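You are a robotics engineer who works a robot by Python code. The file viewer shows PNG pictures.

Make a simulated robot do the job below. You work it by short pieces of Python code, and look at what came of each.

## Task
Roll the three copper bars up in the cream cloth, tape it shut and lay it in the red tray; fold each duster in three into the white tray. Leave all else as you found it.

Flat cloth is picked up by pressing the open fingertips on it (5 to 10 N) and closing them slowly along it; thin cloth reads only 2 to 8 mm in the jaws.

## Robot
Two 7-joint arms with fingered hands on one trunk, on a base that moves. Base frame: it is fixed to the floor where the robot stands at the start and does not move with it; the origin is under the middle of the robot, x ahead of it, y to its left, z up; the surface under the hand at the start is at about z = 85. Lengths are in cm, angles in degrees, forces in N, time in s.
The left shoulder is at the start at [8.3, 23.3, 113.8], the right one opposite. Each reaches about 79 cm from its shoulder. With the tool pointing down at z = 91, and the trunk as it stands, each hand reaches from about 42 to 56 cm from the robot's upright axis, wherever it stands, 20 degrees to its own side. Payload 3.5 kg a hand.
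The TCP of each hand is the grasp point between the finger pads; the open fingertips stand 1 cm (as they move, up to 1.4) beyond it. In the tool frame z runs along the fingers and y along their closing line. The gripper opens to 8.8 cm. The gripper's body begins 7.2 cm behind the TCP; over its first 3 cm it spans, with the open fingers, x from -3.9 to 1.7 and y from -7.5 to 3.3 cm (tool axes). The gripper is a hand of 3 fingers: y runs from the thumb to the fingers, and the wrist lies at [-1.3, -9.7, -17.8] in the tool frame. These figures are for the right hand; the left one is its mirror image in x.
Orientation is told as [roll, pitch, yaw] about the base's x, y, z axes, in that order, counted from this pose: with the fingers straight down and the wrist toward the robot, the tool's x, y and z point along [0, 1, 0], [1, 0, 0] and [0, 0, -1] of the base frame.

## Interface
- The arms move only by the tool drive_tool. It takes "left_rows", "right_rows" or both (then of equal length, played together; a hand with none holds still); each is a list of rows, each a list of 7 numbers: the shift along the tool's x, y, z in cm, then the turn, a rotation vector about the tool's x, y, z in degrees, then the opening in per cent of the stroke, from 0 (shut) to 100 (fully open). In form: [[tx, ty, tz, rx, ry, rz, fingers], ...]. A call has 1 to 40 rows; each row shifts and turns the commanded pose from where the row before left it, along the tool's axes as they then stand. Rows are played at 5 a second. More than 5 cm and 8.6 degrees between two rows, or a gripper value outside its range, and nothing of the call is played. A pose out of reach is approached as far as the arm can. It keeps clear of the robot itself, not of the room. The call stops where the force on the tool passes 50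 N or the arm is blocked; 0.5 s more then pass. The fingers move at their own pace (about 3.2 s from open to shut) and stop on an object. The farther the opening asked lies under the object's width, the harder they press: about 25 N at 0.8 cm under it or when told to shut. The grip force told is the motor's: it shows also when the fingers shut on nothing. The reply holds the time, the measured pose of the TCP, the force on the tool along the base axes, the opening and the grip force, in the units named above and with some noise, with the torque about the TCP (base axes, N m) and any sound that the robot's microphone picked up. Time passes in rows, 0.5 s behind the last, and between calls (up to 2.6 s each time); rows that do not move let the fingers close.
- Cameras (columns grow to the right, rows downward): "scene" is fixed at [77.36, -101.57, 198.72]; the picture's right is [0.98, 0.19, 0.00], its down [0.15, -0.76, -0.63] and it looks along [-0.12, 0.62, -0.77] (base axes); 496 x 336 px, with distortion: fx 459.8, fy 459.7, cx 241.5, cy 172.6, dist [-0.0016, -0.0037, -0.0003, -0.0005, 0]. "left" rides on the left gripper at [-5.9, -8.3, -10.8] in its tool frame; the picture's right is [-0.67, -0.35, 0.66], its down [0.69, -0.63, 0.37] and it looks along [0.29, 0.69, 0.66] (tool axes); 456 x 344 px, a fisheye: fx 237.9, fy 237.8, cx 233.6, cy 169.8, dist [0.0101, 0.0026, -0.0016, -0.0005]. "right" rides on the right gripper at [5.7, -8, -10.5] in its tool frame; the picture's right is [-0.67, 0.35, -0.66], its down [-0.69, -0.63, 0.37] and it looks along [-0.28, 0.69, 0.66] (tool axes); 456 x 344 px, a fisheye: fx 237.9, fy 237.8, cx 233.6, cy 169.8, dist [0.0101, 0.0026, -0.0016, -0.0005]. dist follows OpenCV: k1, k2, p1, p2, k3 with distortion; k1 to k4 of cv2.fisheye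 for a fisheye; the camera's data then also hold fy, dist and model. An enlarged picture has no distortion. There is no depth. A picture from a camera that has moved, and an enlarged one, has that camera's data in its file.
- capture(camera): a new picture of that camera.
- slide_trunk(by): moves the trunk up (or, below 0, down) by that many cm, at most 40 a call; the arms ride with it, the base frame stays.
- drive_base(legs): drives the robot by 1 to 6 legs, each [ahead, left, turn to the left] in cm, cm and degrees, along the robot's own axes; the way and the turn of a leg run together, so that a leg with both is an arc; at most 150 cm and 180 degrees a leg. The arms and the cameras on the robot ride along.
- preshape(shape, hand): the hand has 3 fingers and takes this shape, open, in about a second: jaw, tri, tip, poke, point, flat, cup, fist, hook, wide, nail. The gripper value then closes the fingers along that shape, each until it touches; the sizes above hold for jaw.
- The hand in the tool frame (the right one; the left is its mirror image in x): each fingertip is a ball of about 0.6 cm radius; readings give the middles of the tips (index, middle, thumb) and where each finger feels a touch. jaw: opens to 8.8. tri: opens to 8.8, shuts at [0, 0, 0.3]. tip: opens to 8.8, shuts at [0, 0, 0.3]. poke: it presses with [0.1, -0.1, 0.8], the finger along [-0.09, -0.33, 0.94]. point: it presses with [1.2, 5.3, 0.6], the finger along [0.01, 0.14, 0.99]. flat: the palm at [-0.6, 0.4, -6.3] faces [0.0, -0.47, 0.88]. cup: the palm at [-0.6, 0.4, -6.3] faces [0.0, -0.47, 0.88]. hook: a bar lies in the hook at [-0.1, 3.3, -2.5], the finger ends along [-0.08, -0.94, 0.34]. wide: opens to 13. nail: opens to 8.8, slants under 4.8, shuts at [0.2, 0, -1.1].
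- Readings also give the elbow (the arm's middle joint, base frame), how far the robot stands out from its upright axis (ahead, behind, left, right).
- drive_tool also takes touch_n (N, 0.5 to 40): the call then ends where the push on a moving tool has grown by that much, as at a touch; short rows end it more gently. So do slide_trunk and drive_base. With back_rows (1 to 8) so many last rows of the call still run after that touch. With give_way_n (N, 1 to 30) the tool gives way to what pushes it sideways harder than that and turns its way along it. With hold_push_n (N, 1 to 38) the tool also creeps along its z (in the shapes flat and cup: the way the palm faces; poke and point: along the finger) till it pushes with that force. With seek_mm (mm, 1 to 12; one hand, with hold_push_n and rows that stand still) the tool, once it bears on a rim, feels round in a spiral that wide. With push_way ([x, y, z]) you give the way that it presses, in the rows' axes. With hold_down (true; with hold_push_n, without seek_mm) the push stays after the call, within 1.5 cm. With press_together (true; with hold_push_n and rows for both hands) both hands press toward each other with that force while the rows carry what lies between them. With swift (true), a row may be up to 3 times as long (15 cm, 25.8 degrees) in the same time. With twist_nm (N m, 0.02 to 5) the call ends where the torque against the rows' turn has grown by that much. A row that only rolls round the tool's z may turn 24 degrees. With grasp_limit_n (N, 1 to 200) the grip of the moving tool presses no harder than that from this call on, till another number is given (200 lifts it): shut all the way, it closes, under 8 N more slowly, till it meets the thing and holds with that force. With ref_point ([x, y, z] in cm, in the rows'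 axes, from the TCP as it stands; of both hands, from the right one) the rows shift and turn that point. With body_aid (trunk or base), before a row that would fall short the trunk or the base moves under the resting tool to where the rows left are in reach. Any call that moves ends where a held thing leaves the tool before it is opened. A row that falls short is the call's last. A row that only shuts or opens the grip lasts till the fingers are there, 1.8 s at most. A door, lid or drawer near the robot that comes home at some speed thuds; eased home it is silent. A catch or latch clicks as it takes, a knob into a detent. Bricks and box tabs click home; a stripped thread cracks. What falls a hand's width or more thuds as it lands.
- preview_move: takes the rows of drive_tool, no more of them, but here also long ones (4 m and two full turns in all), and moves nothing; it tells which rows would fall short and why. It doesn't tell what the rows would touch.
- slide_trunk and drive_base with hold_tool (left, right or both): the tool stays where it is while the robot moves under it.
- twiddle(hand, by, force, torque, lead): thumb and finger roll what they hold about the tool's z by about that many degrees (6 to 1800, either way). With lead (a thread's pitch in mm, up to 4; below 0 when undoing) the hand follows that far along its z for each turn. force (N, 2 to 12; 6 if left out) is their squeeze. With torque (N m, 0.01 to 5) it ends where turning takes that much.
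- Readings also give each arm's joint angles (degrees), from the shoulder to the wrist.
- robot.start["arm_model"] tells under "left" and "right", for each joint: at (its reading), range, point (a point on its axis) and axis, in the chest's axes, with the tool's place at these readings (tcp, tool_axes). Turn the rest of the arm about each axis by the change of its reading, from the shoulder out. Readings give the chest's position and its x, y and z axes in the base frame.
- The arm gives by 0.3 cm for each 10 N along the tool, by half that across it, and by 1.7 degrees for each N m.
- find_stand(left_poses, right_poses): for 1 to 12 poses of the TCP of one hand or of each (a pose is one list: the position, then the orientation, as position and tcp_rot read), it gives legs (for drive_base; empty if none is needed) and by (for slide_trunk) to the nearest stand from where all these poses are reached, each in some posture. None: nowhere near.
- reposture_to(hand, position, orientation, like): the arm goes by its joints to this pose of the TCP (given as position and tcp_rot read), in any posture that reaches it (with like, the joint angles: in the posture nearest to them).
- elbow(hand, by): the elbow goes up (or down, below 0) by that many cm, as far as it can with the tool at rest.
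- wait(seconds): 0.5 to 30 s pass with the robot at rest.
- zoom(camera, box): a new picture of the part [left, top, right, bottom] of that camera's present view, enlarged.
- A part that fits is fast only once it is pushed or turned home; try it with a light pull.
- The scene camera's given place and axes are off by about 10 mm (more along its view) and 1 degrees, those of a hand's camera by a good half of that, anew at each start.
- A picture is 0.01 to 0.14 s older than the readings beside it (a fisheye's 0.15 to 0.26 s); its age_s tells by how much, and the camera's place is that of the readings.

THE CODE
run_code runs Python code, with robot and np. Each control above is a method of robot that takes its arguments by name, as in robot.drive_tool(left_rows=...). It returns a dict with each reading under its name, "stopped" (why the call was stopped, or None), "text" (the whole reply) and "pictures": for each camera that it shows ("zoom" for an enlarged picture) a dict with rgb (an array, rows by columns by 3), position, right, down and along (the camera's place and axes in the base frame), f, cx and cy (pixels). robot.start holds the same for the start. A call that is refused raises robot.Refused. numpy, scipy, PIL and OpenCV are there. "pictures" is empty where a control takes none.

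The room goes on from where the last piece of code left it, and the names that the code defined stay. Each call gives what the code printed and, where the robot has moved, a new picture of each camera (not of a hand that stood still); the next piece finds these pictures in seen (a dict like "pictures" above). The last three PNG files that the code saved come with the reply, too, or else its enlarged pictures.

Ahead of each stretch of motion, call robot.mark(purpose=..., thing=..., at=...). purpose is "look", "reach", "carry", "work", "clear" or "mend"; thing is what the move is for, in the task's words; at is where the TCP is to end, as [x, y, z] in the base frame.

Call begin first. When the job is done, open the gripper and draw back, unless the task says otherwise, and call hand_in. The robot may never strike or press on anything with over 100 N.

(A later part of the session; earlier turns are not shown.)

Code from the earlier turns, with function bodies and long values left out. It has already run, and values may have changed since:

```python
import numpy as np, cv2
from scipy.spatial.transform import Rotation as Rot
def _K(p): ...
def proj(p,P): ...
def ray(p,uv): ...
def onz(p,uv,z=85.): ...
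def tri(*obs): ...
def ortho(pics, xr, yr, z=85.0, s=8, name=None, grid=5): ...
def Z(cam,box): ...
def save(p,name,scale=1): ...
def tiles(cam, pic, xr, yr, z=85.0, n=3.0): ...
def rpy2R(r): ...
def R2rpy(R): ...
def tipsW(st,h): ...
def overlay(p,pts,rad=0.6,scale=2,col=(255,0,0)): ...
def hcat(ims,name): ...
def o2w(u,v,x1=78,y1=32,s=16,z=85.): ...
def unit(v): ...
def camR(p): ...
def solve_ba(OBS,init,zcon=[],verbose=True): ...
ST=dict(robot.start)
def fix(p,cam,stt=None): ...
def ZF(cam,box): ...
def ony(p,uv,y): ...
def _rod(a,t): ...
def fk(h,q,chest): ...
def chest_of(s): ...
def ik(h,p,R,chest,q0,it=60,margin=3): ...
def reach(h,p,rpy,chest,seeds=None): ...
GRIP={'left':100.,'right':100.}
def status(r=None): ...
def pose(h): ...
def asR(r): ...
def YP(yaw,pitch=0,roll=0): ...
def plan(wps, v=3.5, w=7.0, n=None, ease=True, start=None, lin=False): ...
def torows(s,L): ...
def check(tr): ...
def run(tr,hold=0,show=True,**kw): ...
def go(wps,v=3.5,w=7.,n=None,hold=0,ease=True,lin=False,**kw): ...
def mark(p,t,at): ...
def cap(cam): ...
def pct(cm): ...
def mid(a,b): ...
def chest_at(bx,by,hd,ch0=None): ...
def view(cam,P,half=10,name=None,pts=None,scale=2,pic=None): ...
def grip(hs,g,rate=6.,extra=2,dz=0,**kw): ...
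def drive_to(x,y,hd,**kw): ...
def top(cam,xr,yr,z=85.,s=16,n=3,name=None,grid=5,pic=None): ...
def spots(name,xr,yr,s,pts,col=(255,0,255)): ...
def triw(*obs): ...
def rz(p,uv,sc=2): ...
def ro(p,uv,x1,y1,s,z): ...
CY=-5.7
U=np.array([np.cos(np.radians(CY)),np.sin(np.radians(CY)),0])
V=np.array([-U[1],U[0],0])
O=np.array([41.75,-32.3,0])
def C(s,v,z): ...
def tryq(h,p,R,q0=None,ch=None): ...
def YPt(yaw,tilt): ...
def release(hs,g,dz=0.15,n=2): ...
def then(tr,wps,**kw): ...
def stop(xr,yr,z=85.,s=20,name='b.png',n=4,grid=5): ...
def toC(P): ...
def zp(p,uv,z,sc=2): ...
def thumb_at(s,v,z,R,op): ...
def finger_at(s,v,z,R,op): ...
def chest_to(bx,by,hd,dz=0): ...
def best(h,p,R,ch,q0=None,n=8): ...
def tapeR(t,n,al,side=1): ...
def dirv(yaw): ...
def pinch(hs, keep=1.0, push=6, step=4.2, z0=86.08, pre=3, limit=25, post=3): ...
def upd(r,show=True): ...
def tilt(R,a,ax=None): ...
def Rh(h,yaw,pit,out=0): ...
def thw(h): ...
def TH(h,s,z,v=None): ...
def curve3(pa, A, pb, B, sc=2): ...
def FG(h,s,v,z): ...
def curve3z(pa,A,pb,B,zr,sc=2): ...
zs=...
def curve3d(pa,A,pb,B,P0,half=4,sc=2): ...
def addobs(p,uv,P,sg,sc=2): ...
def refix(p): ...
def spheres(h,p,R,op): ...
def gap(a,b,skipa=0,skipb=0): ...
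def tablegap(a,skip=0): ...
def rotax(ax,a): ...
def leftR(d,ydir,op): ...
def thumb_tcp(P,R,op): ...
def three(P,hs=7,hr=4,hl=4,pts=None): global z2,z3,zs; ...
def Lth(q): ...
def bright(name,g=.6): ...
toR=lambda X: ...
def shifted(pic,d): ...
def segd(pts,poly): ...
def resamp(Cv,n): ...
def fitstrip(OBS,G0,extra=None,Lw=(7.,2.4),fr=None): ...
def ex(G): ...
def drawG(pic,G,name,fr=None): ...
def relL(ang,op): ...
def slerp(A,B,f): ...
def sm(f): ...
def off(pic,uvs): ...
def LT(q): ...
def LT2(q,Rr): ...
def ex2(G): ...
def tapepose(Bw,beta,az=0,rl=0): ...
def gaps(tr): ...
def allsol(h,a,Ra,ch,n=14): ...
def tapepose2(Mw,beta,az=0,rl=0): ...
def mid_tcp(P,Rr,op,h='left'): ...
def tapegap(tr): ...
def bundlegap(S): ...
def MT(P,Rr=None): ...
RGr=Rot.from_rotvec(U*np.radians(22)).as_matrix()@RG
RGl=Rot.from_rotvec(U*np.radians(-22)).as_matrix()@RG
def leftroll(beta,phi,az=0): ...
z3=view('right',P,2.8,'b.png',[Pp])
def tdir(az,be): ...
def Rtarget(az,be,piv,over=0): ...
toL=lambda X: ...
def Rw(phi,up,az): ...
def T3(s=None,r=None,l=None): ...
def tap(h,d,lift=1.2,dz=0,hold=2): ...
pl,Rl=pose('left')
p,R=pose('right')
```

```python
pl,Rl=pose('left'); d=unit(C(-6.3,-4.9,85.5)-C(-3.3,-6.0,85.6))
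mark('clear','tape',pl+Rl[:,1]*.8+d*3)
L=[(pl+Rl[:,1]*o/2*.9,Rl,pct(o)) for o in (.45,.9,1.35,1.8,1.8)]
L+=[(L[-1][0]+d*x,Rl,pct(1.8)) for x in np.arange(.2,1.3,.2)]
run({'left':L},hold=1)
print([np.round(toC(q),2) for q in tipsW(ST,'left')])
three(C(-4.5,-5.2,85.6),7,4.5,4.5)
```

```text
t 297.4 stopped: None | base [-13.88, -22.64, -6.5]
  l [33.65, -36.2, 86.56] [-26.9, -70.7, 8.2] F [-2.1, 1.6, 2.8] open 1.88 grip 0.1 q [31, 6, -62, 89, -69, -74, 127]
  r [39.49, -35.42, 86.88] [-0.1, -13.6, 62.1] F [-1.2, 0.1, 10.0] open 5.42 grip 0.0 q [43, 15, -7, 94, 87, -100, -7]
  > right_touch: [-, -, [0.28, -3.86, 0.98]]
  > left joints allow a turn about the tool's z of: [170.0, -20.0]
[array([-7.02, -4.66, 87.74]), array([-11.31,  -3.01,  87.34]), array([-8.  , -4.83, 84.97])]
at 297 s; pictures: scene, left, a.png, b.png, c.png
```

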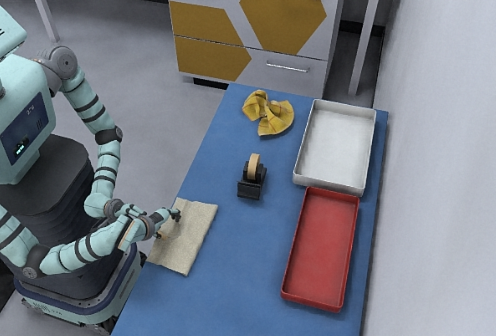

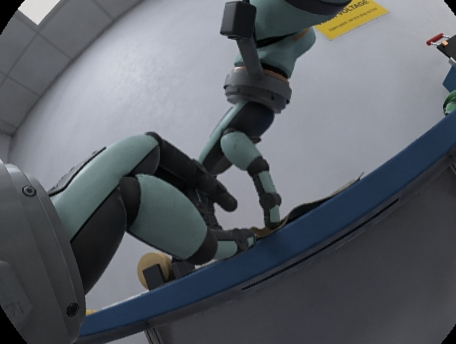

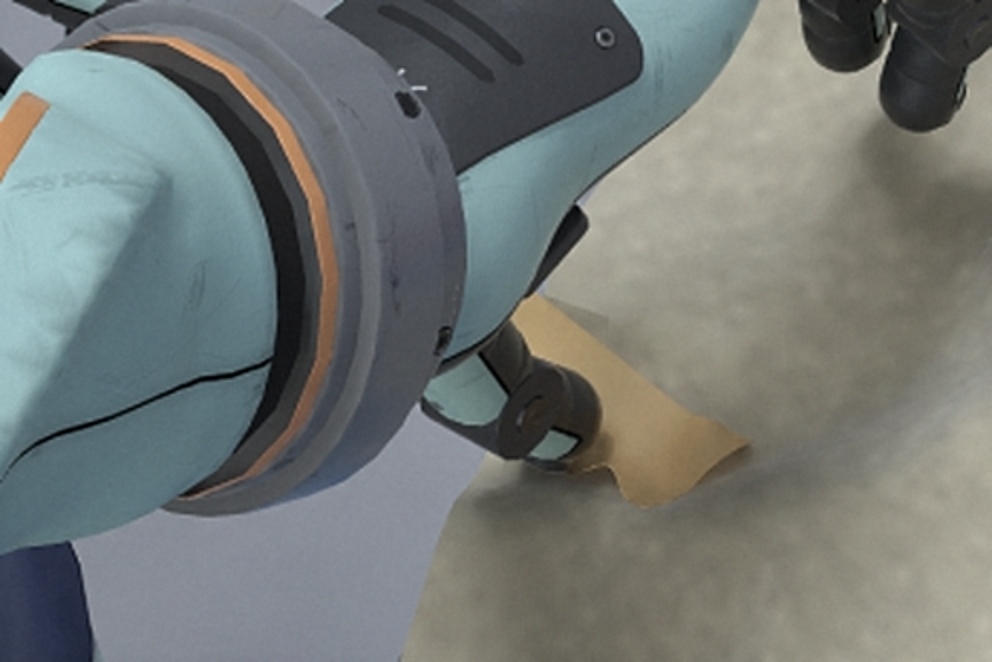

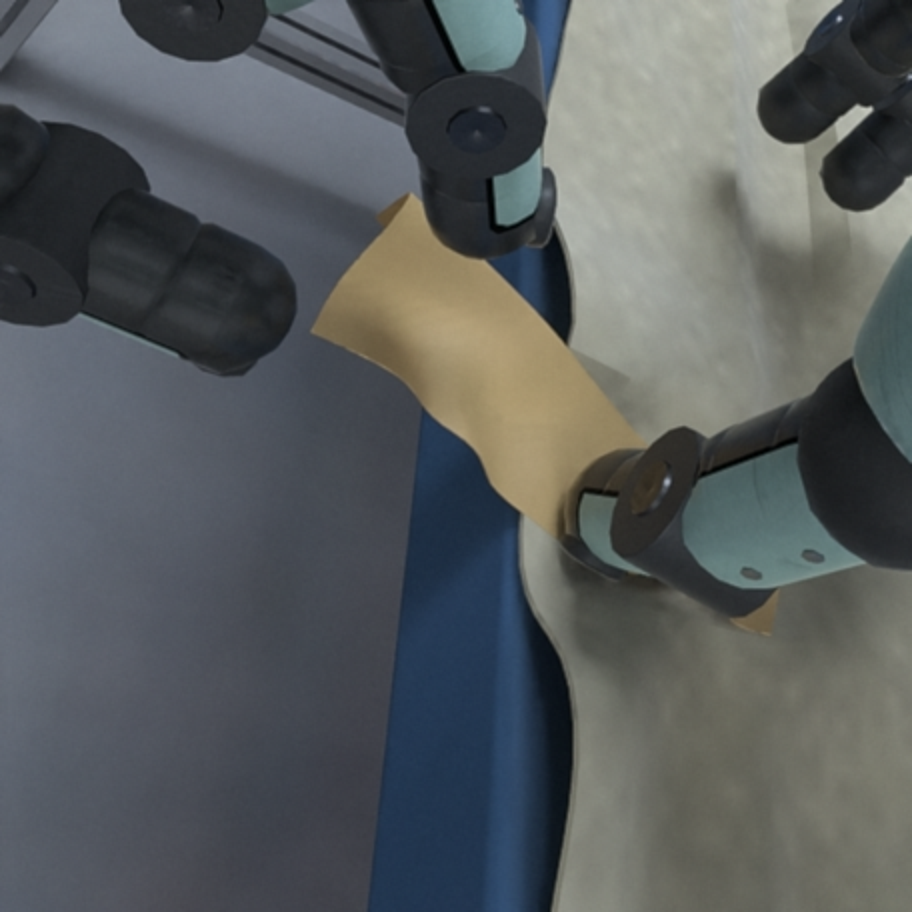

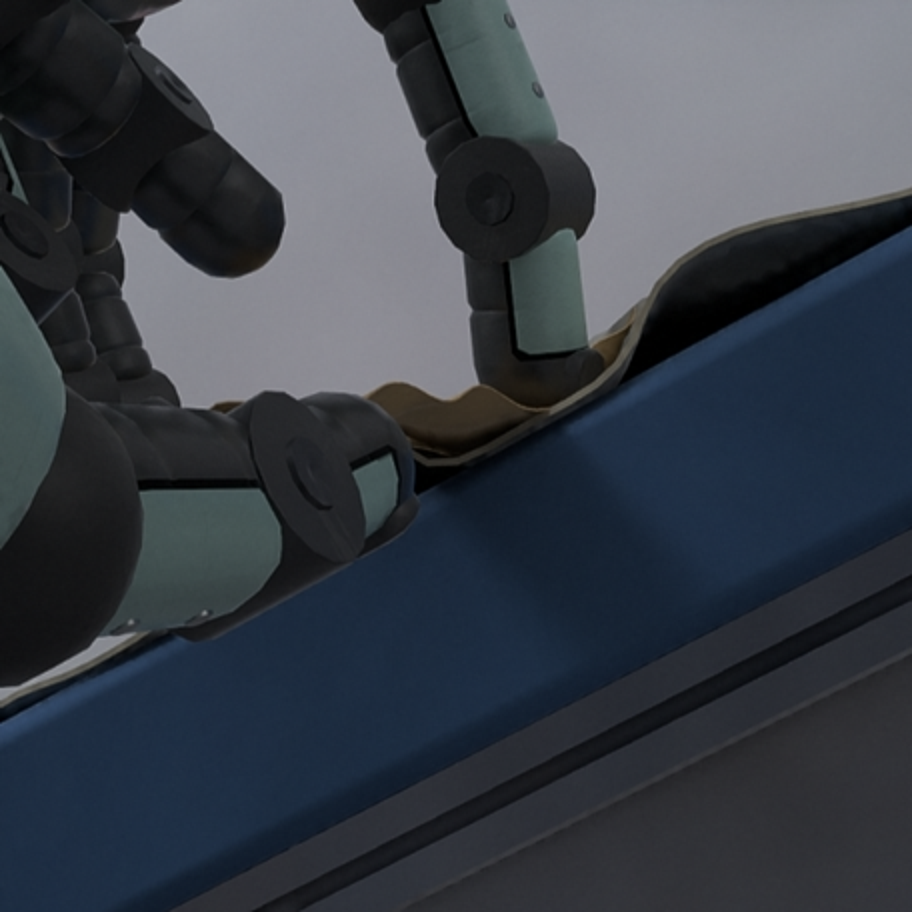

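```python
print(toC(T3(s=(650,507),r=(770,635))[0]), T3(s=(650,507),r=(770,635))[1])
print([np.round(toC(zp(zs,uv,85.5)),2).tolist() for uv in [(650,507),(750,445),(606,466),(688,410),(540,295)]])
print([np.round(toC(zp(z3,uv,85.5)),2).tolist() for uv in [(311,331),(411,193),(520,513),(570,345)]])
print(R2rpy(RGl),R2rpy(RGr))
stop((34,60),(-56,-16),85.8,24,'a.png')
top('right',(34,60),(-56,-16),85.8,24,name='b.png')
```

```text
[-1.18 -7.43 86.18] [0.02 0.02]
[[-1.43, -7.06, 85.5], [-0.5, -5.73, 85.5], [-2.28, -6.63, 85.5], [-1.55, -5.46, 85.5], [-4.3, -4.34, 85.5]]
[[-7.04, -5.28, 85.5], [-6.19, -3.11, 85.5], [-4.31, -6.53, 85.5], [-3.75, -4.28, 85.5]]
[-22.    0.   -5.7] [22.   0.  -5.7]
at 297 s; pictures: a.png, b.png
```

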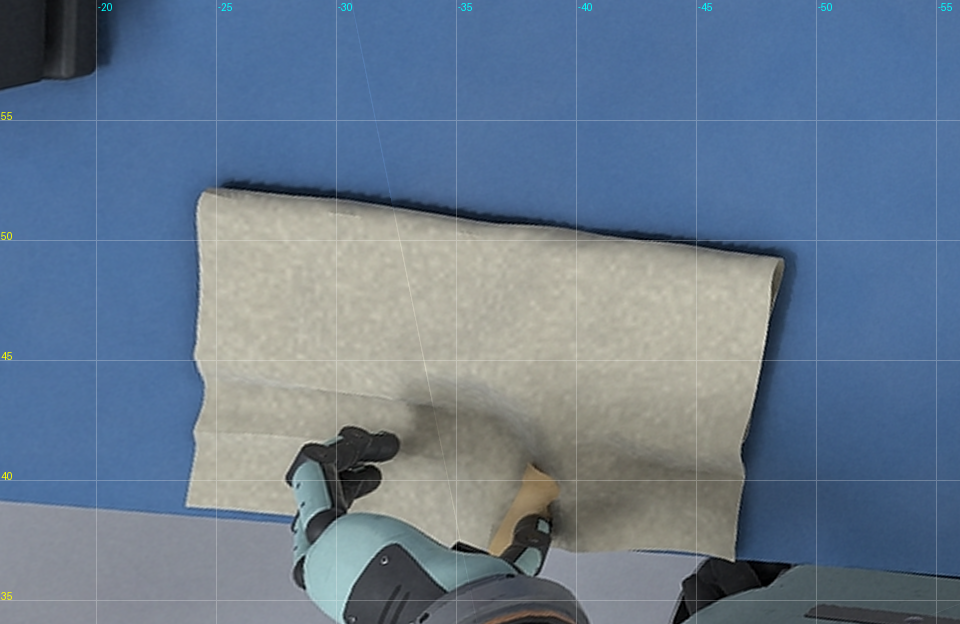

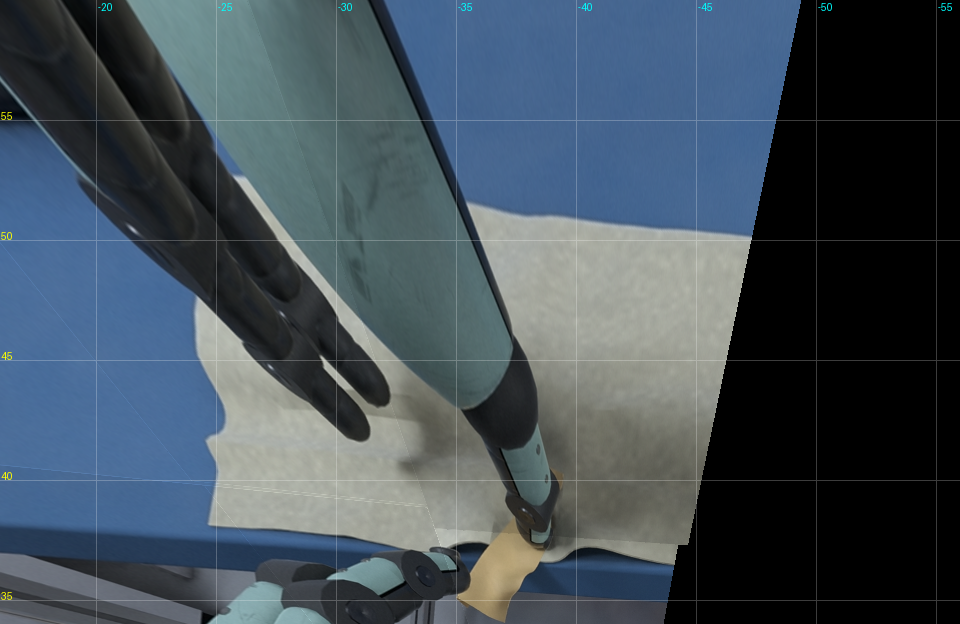

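```python
def tapL(p,R,g,d,lift=1.3,hold=1):
    d=np.array(d,float)
    return [(p+[0,0,lift*.55],R,g),(p+d*.15+[0,0,lift],R,g),(p+d*.85+[0,0,lift],R,g),(p+d+[0,0,lift*.7],R,g),(p+d+[0,0,lift*.35],R,g)]+[(p+d,R,g)]*(1+hold)
p,R=pose('right'); pl,Rl=pose('left'); th=toC(tipsW(ST,'right')[2]); g=GRIP['right']
d1=(-1.65-th[0])*U+(-6.8-th[1])*V; d2=.35*U+.9*V
LR=tapL(p,R,g,d1,1.7)+tapL(p+d1,R,g,d2,1.4,2)
RL=YP(CY-2,0,-22)
trl=plan({'left':[(pl-1.2*U+1.5*V+[0,0,.8],slerp(Rl,RL,.1),pct(2.5)),(C(-4,10,93),slerp(Rl,RL,.9),pct(7))]},n=len(LR))
tr={'left':trl['left'],'right':LR}
t=check(tr); g_=np.round(gaps(tr),1); print(g_.T)
if 'every row' in t and g_[:,0].min()>1.5:
    mark('work','tape',p+d1+d2); run(tr)
    print([np.round(toC(q),2) for q in tipsW(ST,'right')])
    three(C(-3,-5.6,86),7,4.5,5.5)
```

```text
preview(15 rows): every row is in reach
left fingertips at the last pose, as now bent (base frame): [[40.3, -22.2, 92.9], [38.4, -19.8, 96.5], [37.3, -21.8, 92.7]]
right fingertips at the last pose, as now bent (base frame): [[42.5, -32.0, 86.9], [43.9, -32.7, 86.9], [40.0, -38.0, 85.3]]
[[3.  4.2 5.8 6.3 6.1 5.9 5.9 5.8 5.6 5.4 5.4 5.7 6.4 7.  7.3]
 [3.8 4.6 4.9 5.2 5.5 5.7 5.9 6.1 6.3 6.5 6.7 6.9 7.1 7.3 7.3]
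 [1.1 1.9 1.9 1.4 0.8 0.2 0.2 1.  1.6 1.6 1.2 0.7 0.2 0.2 0.2]]
t 300.7 stopped: None | base [-13.88, -22.64, -6.5]
  l [38.83, -21.99, 93.02] [-21.7, -6.8, -7.1] F [-2.5, 0.0, -0.2] open 6.94 grip 0.0 q [40, 14, -14, 119, 55, -114, 80]
  r [41.45, -35.2, 86.88] [-0.3, -13.5, 62.1] F [-0.5, -1.2, 10.1] open 5.25 grip 0.1 q [46, 15, -7, 89, 86, -98, -10]
  > left joints allow a turn about the tool's z of: [300.0, -40.0]
  > right joints allow a turn about the tool's z of: [90.0, -220.0]
[array([ 0.74,  0.37, 87.34]), array([ 2.16, -0.18, 87.36]), array([-1.07, -5.99, 85.88])]
at 301 s; pictures: scene, right, left, a.png, b.png, c.png
```

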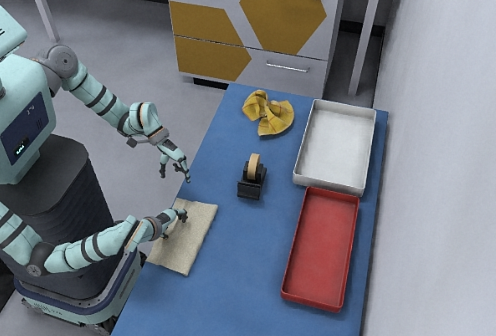

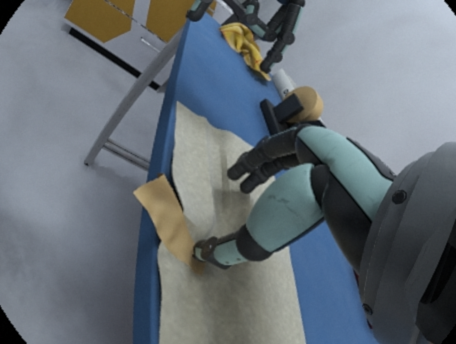

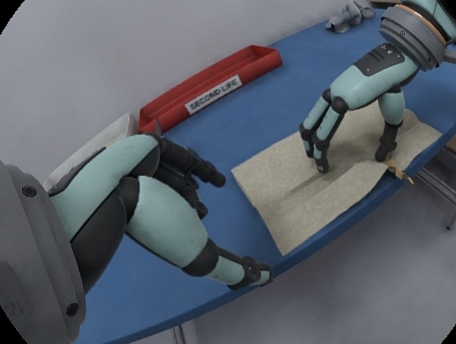

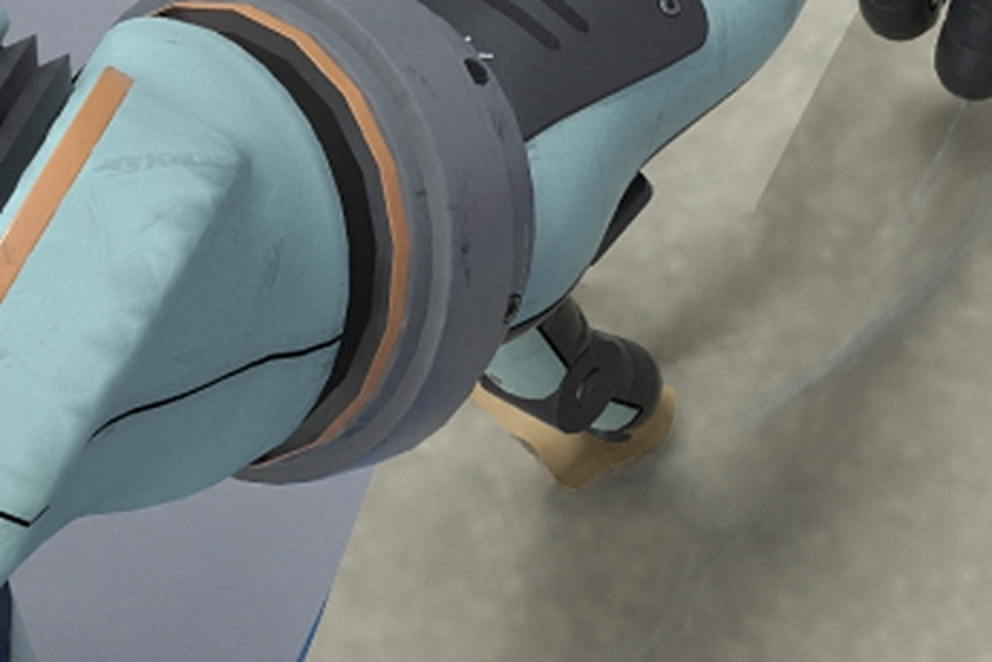

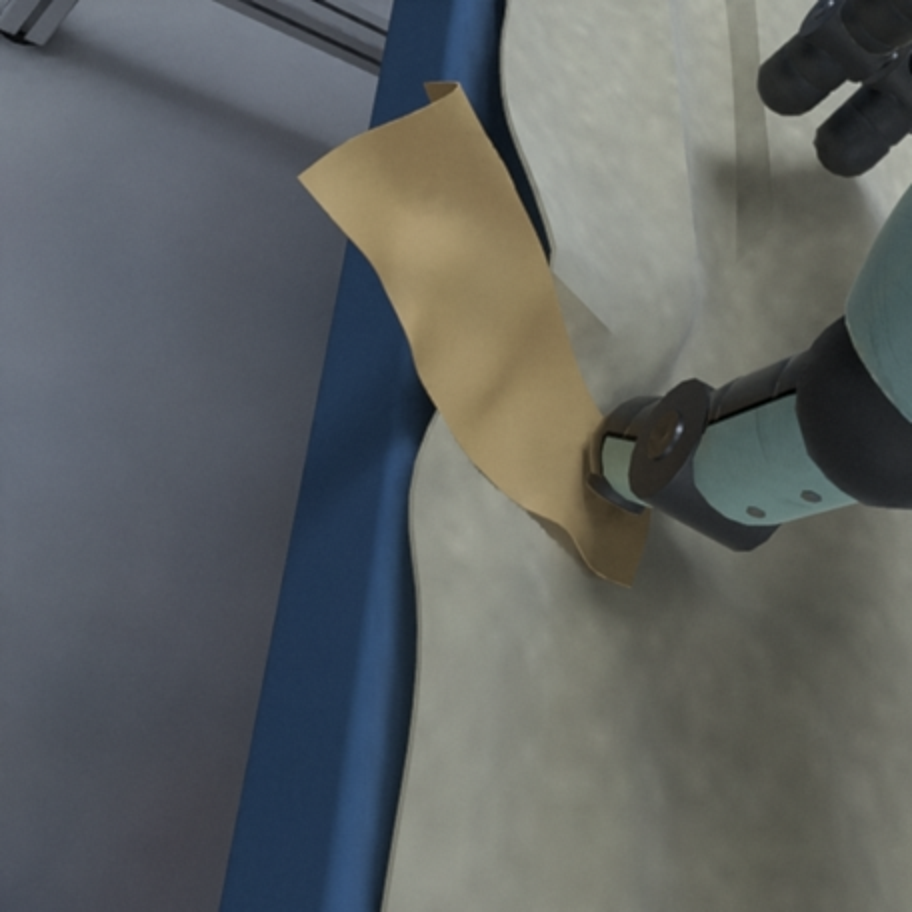

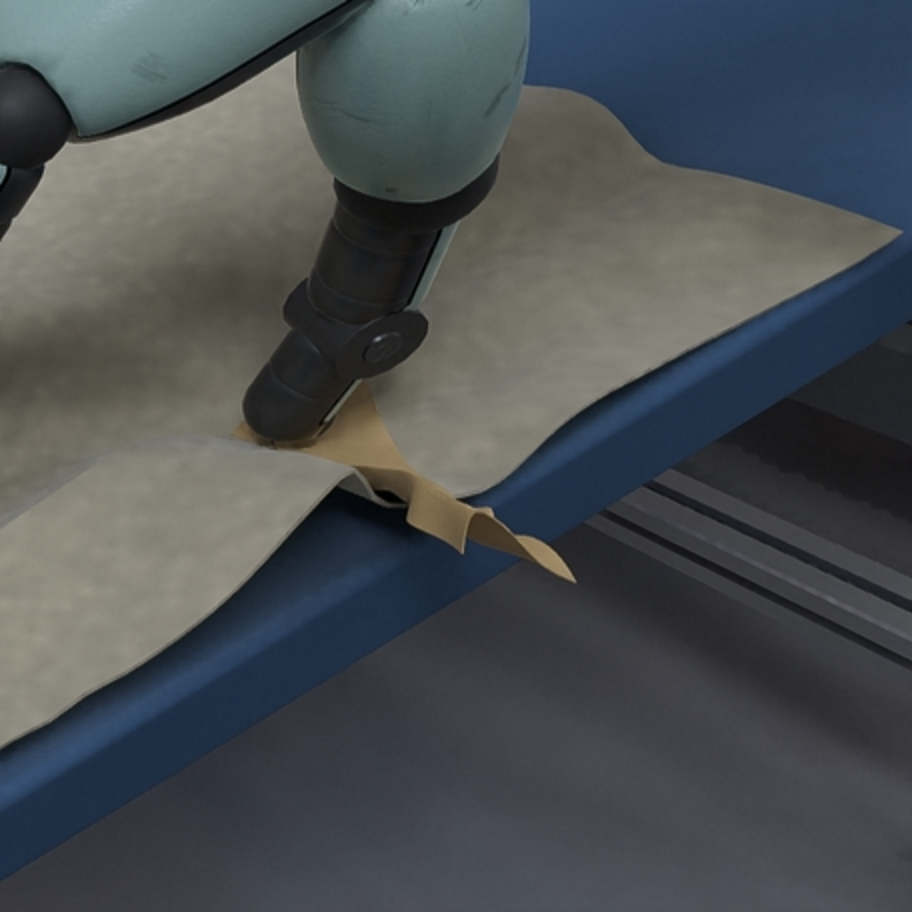

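```python
BY=-6.9
def RG(h,pitch=-2,roll=20,yaw=BY): return Rot.from_euler('z',yaw,degrees=True).as_matrix()@rpy2R([(-roll if h=='left' else roll),pitch,0])
RL,RR=RG('left'),RG('right')
TL=thumb_tcp(C(1.75,1.9,88.6),RL,8.2); TR=thumb_tcp(C(1.55,-7.5,88.6),RR,8.2)
mark('reach','cream cloth bundle',TL)
r=robot.preshape(shape='jaw',hand='left'); upd(r); GRIP['left']=100
p,R=pose('right'); pl,Rl=pose('left')
tr=plan({'right':[(p+[0.1,0,2.6],R,pct(6)),(p+[2,-3,5.0],slerp(R,RR,.55),pct(7.5)),(TR+[0,0,.5],RR,pct(8.2))],
         'left':[(pl+[.5,-.3,0],slerp(Rl,RL,.2),None),((pl+TL)/2+[0,1.5,1],slerp(Rl,RL,.7),None),(TL+[0,0,.5],RL,pct(8.2))]},v=2.5,w=6.5)
t=check(tr); g_=np.round(gaps(tr),1); print(g_.T)
if 'every row' in t and g_[:,0].min()>.4:
    run(tr)
    print([np.round(toC(q),2) for q in tipsW(ST,'right')],[np.round(toC(q),2) for q in tipsW(ST,'left')])
    three(C(4,-3,86),14,11,11)
```

```text
t 301.7 stopped: None | base [-13.88, -22.64, -6.5]
  l [38.84, -21.98, 93.02] [-21.6, -6.9, -7.0] F [-2.7, 0.2, 0.6] open 8.16 grip 0.0 q [40, 14, -15, 119, 55, -114, 80]
  r [41.46, -35.19, 86.91] [-0.3, -13.5, 62.2] F [0.9, -1.4, 10.6] open 5.5 grip 0.0 q [46, 15, -7, 89, 86, -98, -10]
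preview(14 rows): every row is in reach
left fingertips at the last pose, as now bent (base frame): [[53.3, -32.1, 89.7], [53.1, -30.8, 89.0], [43.4, -30.4, 89.2]]
right fingertips at the last pose, as now bent (base frame): [[50.5, -40.3, 89.0], [50.3, -41.7, 88.4], [43.8, -40.0, 88.5]]
[[6.8 6.3 6.4 6.7 7.2 7.7 8.2 8.6 8.5 7.1 5.4 3.7 2.3 1.7]
 [7.4 7.3 7.2 7.1 6.7 6.4 6.1 5.8 5.5 5.2 4.7 4.1 3.6 3.5]
 [1.4 2.9 3.6 4.2 4.6 4.9 5.1 5.2 5.2 5.  4.7 4.2 3.7 3.5]]
t 305.5 stopped: None | base [-13.88, -22.64, -6.5]
  l [48.36, -31.01, 89.49] [-19.9, -2.0, -6.8] F [-2.8, -2.2, 1.3] open 7.97 grip 0.0 q [60, 12, -26, 82, 48, -91, 77]
  r [47.15, -40.56, 88.95] [20.9, -2.1, -6.7] F [-4.9, 0.2, -3.8] open 8.27 grip 0.1 q [48, 13, -5, 91, 52, -98, 60]
  > left joints allow a turn about the tool's z of: [100.0, -80.0]
  > right joints allow a turn about the tool's z of: [110.0, -110.0]
[array([10.9 , -7.19, 88.98]), array([10.93, -8.5 , 88.49]), array([ 1.37, -7.51, 88.58])] [array([11.13,  1.24, 89.47]), array([11.32,  2.58, 89.06]), array([ 1.76,  1.9 , 89.12])]
at 305 s; pictures: scene, right, left, a.png, b.png, c.png
```

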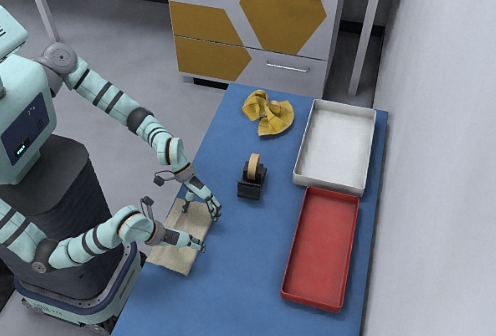

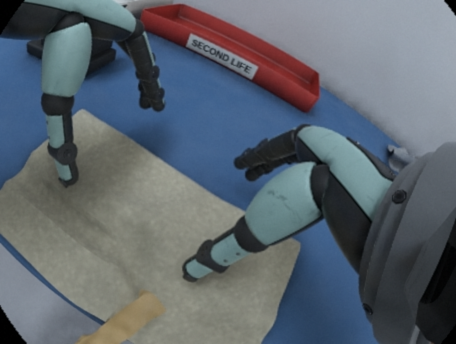

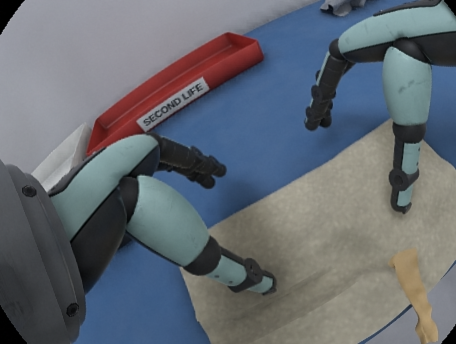

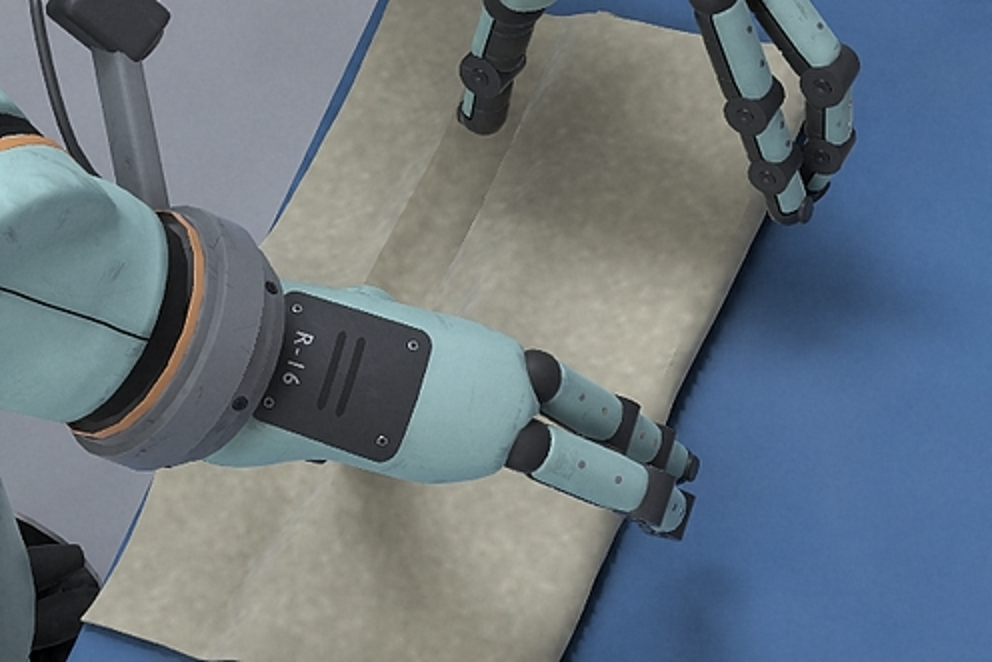

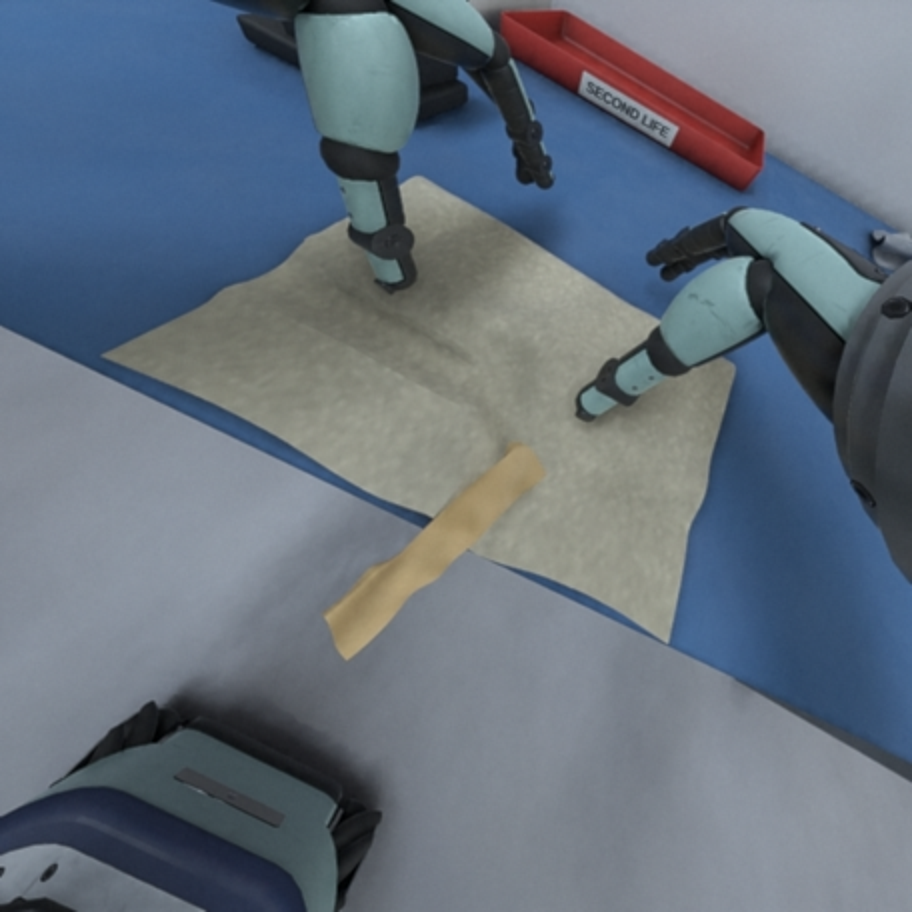

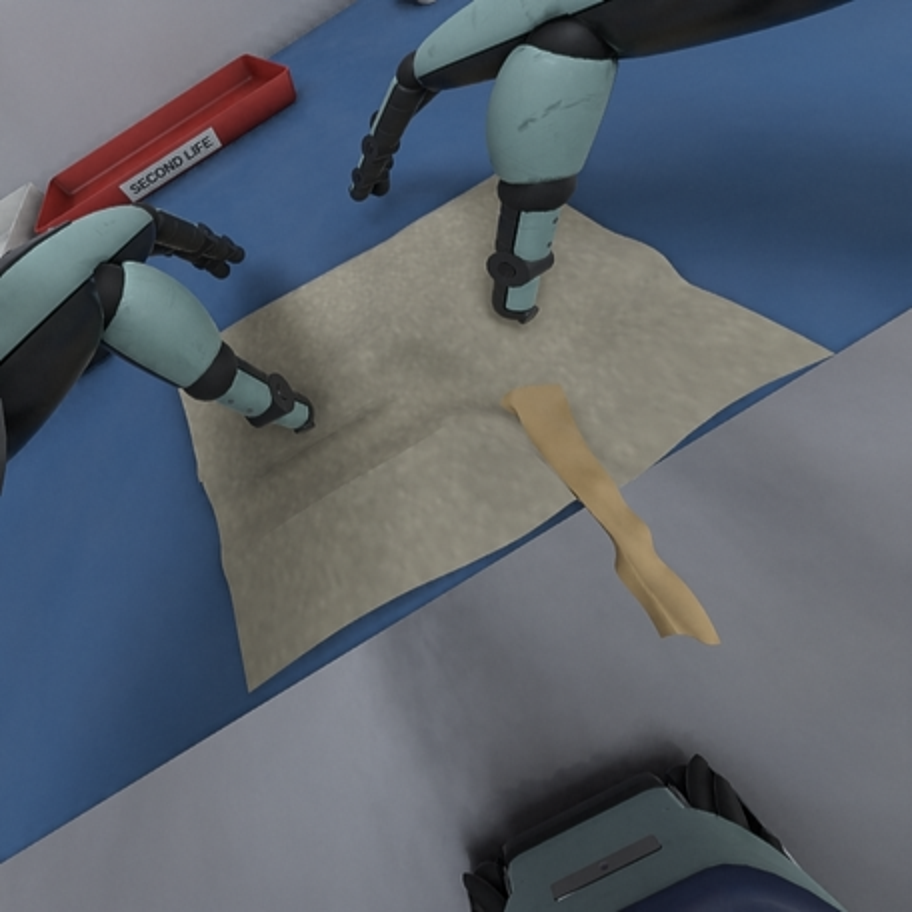

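```python
import cv2
from scipy.ndimage import gaussian_filter, uniform_filter, map_coordinates
def projN(pic,Ps):
    d=Ps-pic['position']; zc=d@pic['along']
    return np.stack([pic['cx']+pic['f']*(d@pic['right'])/zc, pic['cy']+pic['f']*(d@pic['down'])/zc],-1)
def samp(pic,Ps):
    g=pic['rgb'].astype(float).mean(2); uv=projN(pic,Ps)
    return map_coordinates(g,[uv[...,1],uv[...,0]],order=1,mode='nearest')
def sweep(pa,pb,Pxy,zs_,win=(7,21),hp=4):
    sc=[]
    for z in zs_:
        Ps=Pxy+np.array([0,0,z]); a=samp(pa,Ps); b=samp(pb,Ps)
        a=gaussian_filter(a,1)-gaussian_filter(a,hp); b=gaussian_filter(b,1)-gaussian_filter(b,hp)
        sc.append(uniform_filter(a*b,win)/np.sqrt(uniform_filter(a*a,win)*uniform_filter(b*b,win)+1e-9))
    sc=np.array(sc); return zs_[sc.argmax(0)],sc.max(0)
za=view('right',C(3.5,-2.8,86),6.5); zb=view('left',C(3.5,-2.8,86),6.5)
ss=np.arange(-4,10.5,.08); vv=np.arange(-6,1,.08)
Pxy=O+ss[:,None,None]*U+vv[None,:,None]*V
H,Q=sweep(za,zb,Pxy,np.arange(84.5,87.6,.05),win=(7,25))
for v0 in (-4.8,-2.8,-0.8):
    j=np.argmin(abs(vv-v0)); print(v0,[(round(float(ss[i]),1),round(float(H[i,j]),2),round(float(Q[i,j]),1)) for i in range(20,len(ss),6)])
```

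```text
-4.8 [(-2.4, 85.95, 0.6), (-1.9, 85.7, 0.4), (-1.4, 85.8, 0.8), (-1.0, 85.6, 0.7), (-0.5, 85.25, 0.8), (0.0, 85.0, 0.7), (0.5, 85.1, 0.6), (1.0, 85.45, 0.7), (1.4, 86.05, 0.8), (1.9, 85.9, 0.8), (2.4, 86.55, 0.8), (2.9, 86.7, 0.7), (3.4, 86.8, 0.8), (3.8, 86.85, 0.8), (4.3, 86.85, 0.8), (4.8, 86.75, 0.7), (5.3, 86.7, 0.8), (5.8, 86.6, 0.8), (6.2, 86.5, 0.8), (6.7, 86.45, 0.8), (7.2, 86.35, 0.9), (7.7, 87.35, 1.0), (8.2, 87.55, 1.0), (8.6, 87.15, 1.0), (9.1, 86.6, 1.0), (9.6, 86.0, 1.0), (10.1, 85.45, 1.0)]
-2.8 [(-2.4, 85.6, 0.7), (-1.9, 85.7, 0.6), (-1.4, 85.85, 0.3), (-1.0, 85.85, 0.8), (-0.5, 86.6, 0.7), (0.0, 85.45, 0.7), (0.5, 84.95, 0.7), (1.0, 86.2, 0.8), (1.4, 85.1, 0.7), (1.9, 85.75, 0.7), (2.4, 86.75, 0.7), (2.9, 86.5, 0.8), (3.4, 86.65, 0.8), (3.8, 86.85, 0.7), (4.3, 86.65, 0.8), (4.8, 86.7, 0.8), (5.3, 86.55, 0.8), (5.8, 86.4, 0.8), (6.2, 86.25, 0.9), (6.7, 86.25, 0.9), (7.2, 86.2, 0.9), (7.7, 87.55, 1.0), (8.2, 87.4, 1.0), (8.6, 87.2, 1.0), (9.1, 86.7, 1.0), (9.6, 86.15, 1.0), (10.1, 85.55, 1.0)]
-0.8 [(-2.4, 85.2, 0.6), (-1.9, 85.25, 0.5), (-1.4, 85.0, 0.4), (-1.0, 85.65, 0.8), (-0.5, 87.55, 0.8), (0.0, 85.25, 0.8), (0.5, 86.9, 0.8), (1.0, 85.15, 0.8), (1.4, 86.35, 0.8), (1.9, 86.1, 0.8), (2.4, 85.85, 0.7), (2.9, 86.4, 0.8), (3.4, 86.6, 0.8), (3.8, 86.5, 0.7), (4.3, 86.35, 0.8), (4.8, 86.15, 0.7), (5.3, 86.15, 0.8), (5.8, 86.1, 0.9), (6.2, 86.2, 0.9), (6.7, 86.3, 0.9), (7.2, 86.25, 0.9), (7.7, 86.2, 0.9), (8.2, 87.55, 1.0), (8.6, 87.45, 1.0), (9.1, 86.8, 1.0), (9.6, 86.3, 1.0), (10.1, 85.7, 1.0)]
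at 305 s; pictures: 837_zoom.png, 839_zoom.png
```

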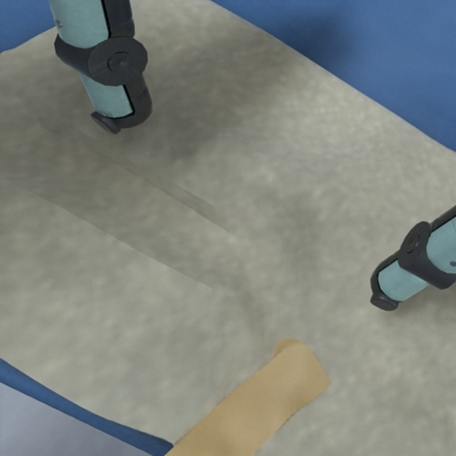

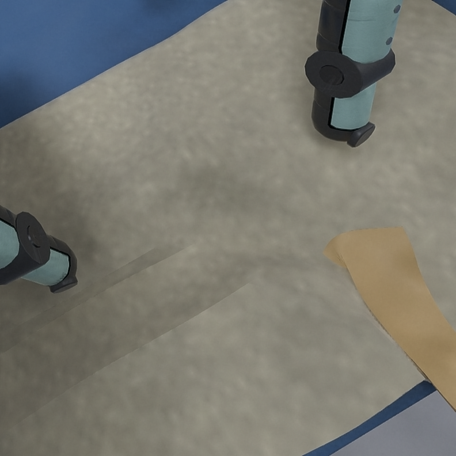

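```python
def tcp_for_thumb(h,Pt,Rt):
    p,R=pose(h); th=np.array(tipsW(ST,h)[2]); return Pt-Rt@(R.T@(th-p))
GL=tcp_for_thumb('left',C(1.85,1.9,85.88),RL); GR=tcp_for_thumb('right',C(1.65,-7.5,85.88),RR)
mark('reach','cream cloth bundle',GL)
go({'left':[(GL+[0,0,.6],RL,None)],'right':[(GR+[0,0,.6],RR,None)]},v=1.)
r=go({'left':[(GL,RL,None)],'right':[(GR,RR,None)]},v=.25,ease=False,touch_n=9)
print([np.round(toC(q),2) for q in tipsW(ST,'right')],[np.round(toC(q),2) for q in tipsW(ST,'left')])
three(C(4,-3,86),14,9,9)
```

```text
t 306.7 stopped: None | base [-13.88, -22.64, -6.5]
  l [48.47, -31.03, 86.81] [-19.9, -1.9, -6.8] F [-1.8, 0.7, -0.2] open 7.97 grip 0.1 q [58, 12, -28, 80, 46, -86, 75]
  r [47.48, -40.62, 86.84] [19.8, -1.8, -7.1] F [-5.7, -1.3, -2.7] open 8.27 grip 0.1 q [47, 13, -6, 89, 49, -94, 58]
  > left joints allow a turn about the tool's z of: [90.0, -80.0]
  > right joints allow a turn about the tool's z of: [110.0, -100.0]
t 307.8 stopped: None | base [-13.88, -22.64, -6.5]
  l [48.44, -30.97, 86.31] [-19.9, -1.9, -6.8] F [0.7, -0.8, 0.6] open 7.97 grip 0.1 q [57, 12, -28, 80, 45, -85, 74]
  r [47.35, -40.57, 86.26] [20.0, -2.3, -6.6] F [1.9, -0.8, 1.6] open 8.27 grip 0.0 q [46, 13, -7, 89, 49, -93, 57]
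  > right_touch: [-, [-1.28, 4.85, 1.01], -]
  > left joints allow a turn about the tool's z of: [90.0, -80.0]
  > right joints allow a turn about the tool's z of: [110.0, -100.0]
[array([11.09, -7.17, 86.3 ]), array([11.13, -8.49, 85.83]), array([ 1.57, -7.52, 85.87])] [array([11.21,  1.29, 86.28]), array([11.4 ,  2.63, 85.88]), array([ 1.83,  1.95, 85.95])]
at 308 s; pictures: scene, right, left, a.png, b.png, c.png
```

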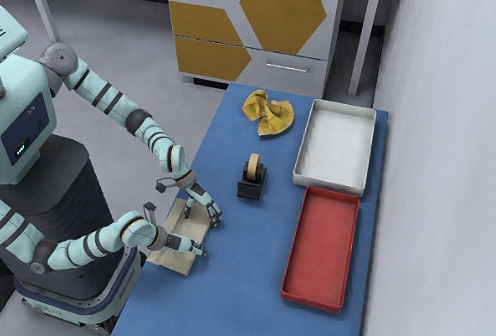

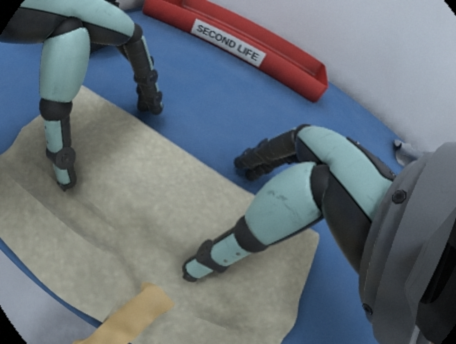

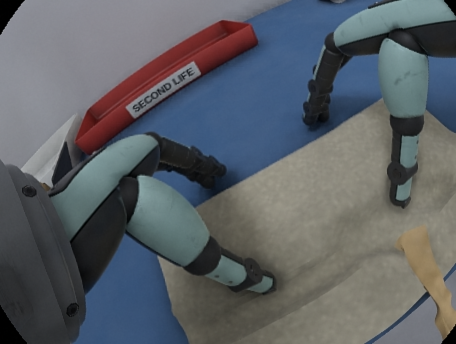

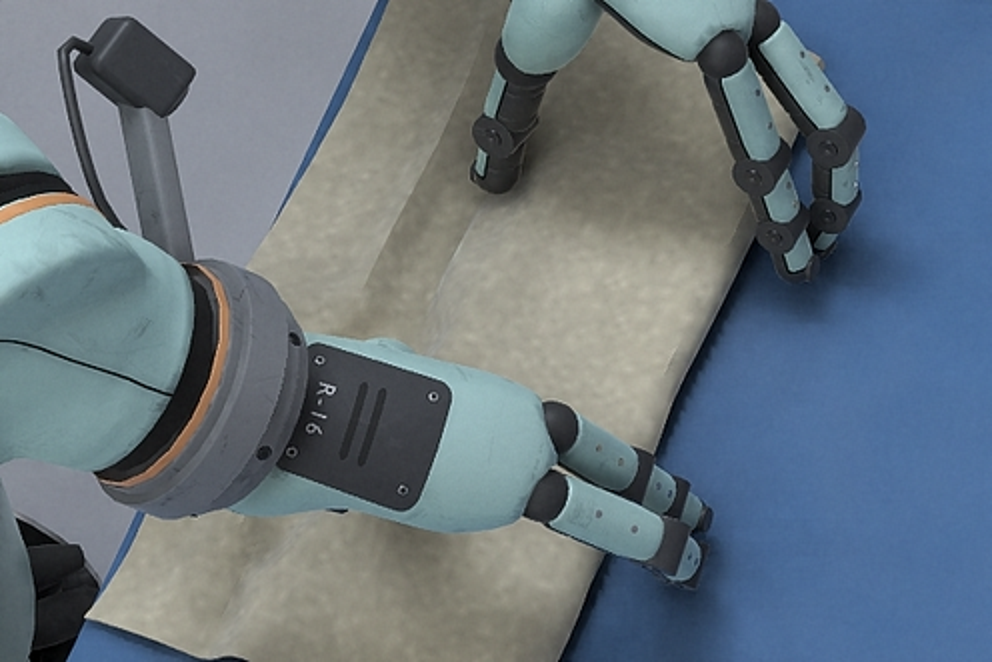

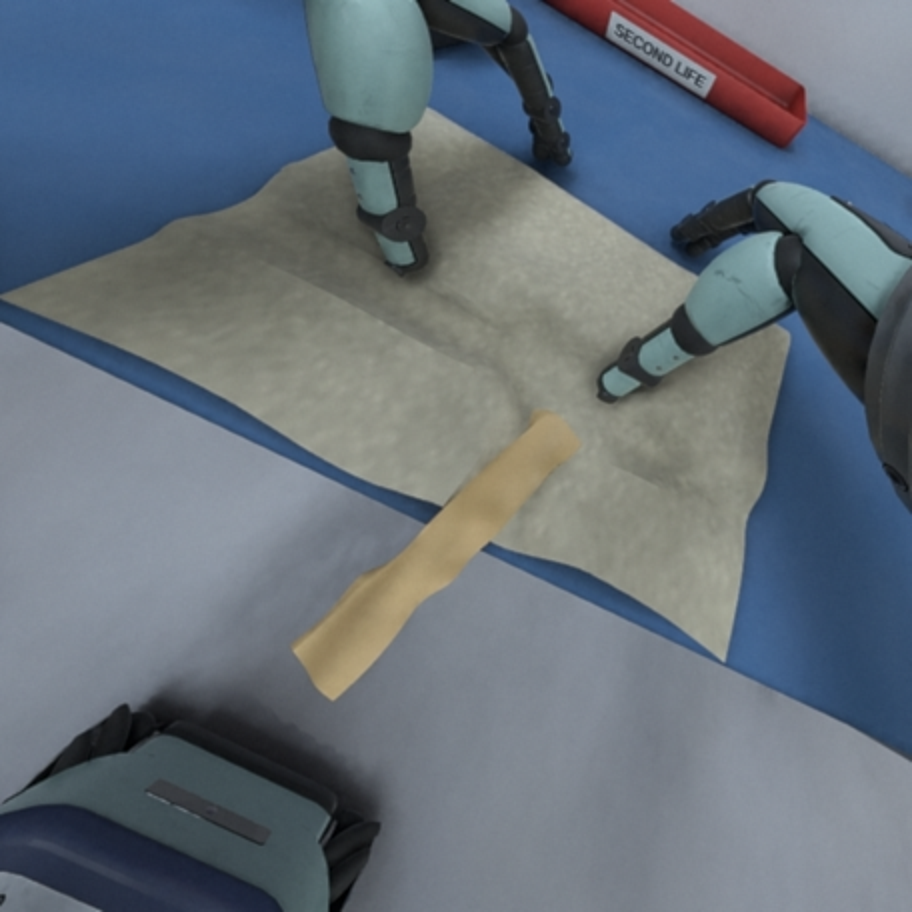

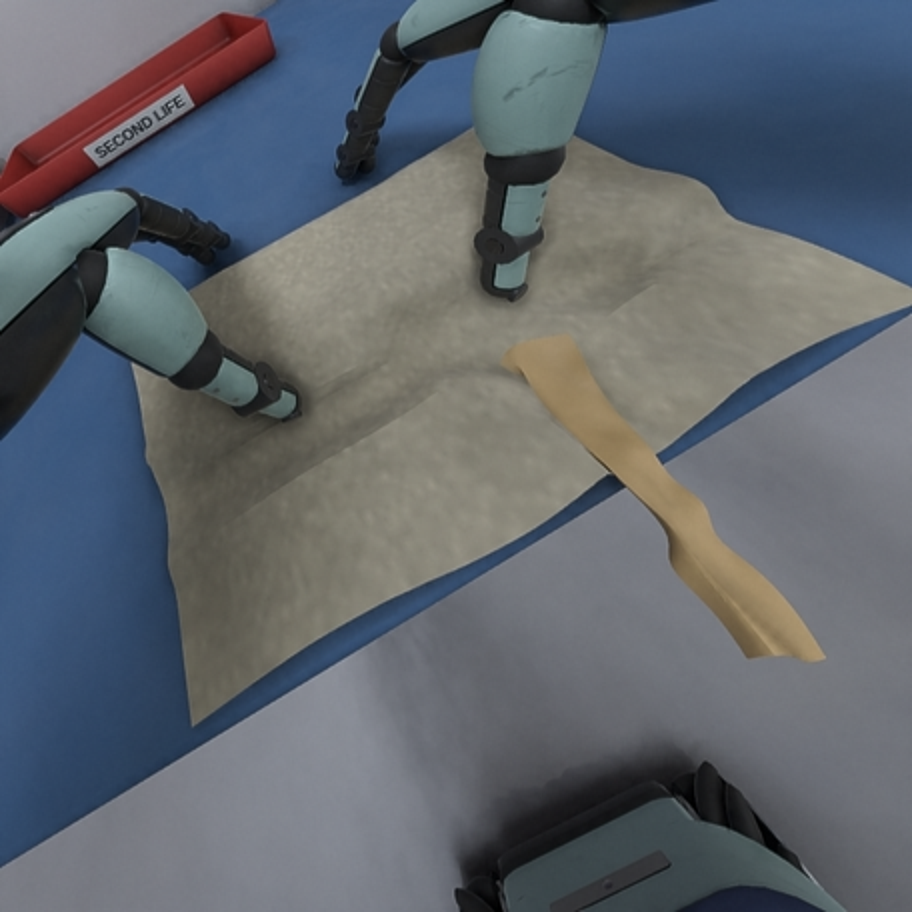

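```python
pl,Rl=pose('left'); p,R=pose('right')
ops=[7.7,7.2,6.7,6.2,5.7,5.3,5.3,5.3]; sh=[-.2,-.4,-.55,-.6,-.6,-.6,-.6,-.6]
tr={'left':[(pl+U*s_-[0,0,.06],Rl,pct(o)) for o,s_ in zip(ops,sh)],'right':[(p+U*s_,R,pct(o)) for o,s_ in zip(ops,sh)]}
r=run(tr,grasp_limit_n=25)
print([np.round(toC(q),2) for q in tipsW(ST,'right')],[np.round(toC(q),2) for q in tipsW(ST,'left')])
three(C(4,-3,86),14,9,9)
```

```text
t 310.4 stopped: None | base [-13.88, -22.64, -6.5]
  l [47.83, -30.9, 86.47] [-20.0, -2.2, -6.9] F [-0.8, -2.7, 5.7] open 5.4 grip 4.5 q [57, 12, -28, 81, 45, -86, 75]
  r [46.83, -40.45, 86.55] [20.1, -2.8, -6.6] F [2.1, 1.3, 6.0] open 5.31 grip 2.7 q [45, 13, -7, 91, 48, -93, 57]
  > left_touch: [[-0.37, 2.98, 0.64], [0.92, 3.11, 0.29], -]
  > right_touch: [[0.58, 2.97, 0.81], [-0.91, 3.11, 0.3], [0.01, -2.76, 0.35]]
  > left joints allow a turn about the tool's z of: [100.0, -80.0]
  > right joints allow a turn about the tool's z of: [110.0, -100.0]
[array([ 8.93, -7.08, 86.56]), array([ 9.36, -8.51, 86.16]), array([ 2.52, -7.47, 86.07])] [array([ 8.99,  1.36, 86.51]), array([ 9.6 ,  2.74, 86.03]), array([ 2.58,  1.99, 86.1 ])]
at 311 s; pictures: scene, right, left, a.png, b.png, c.png
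```

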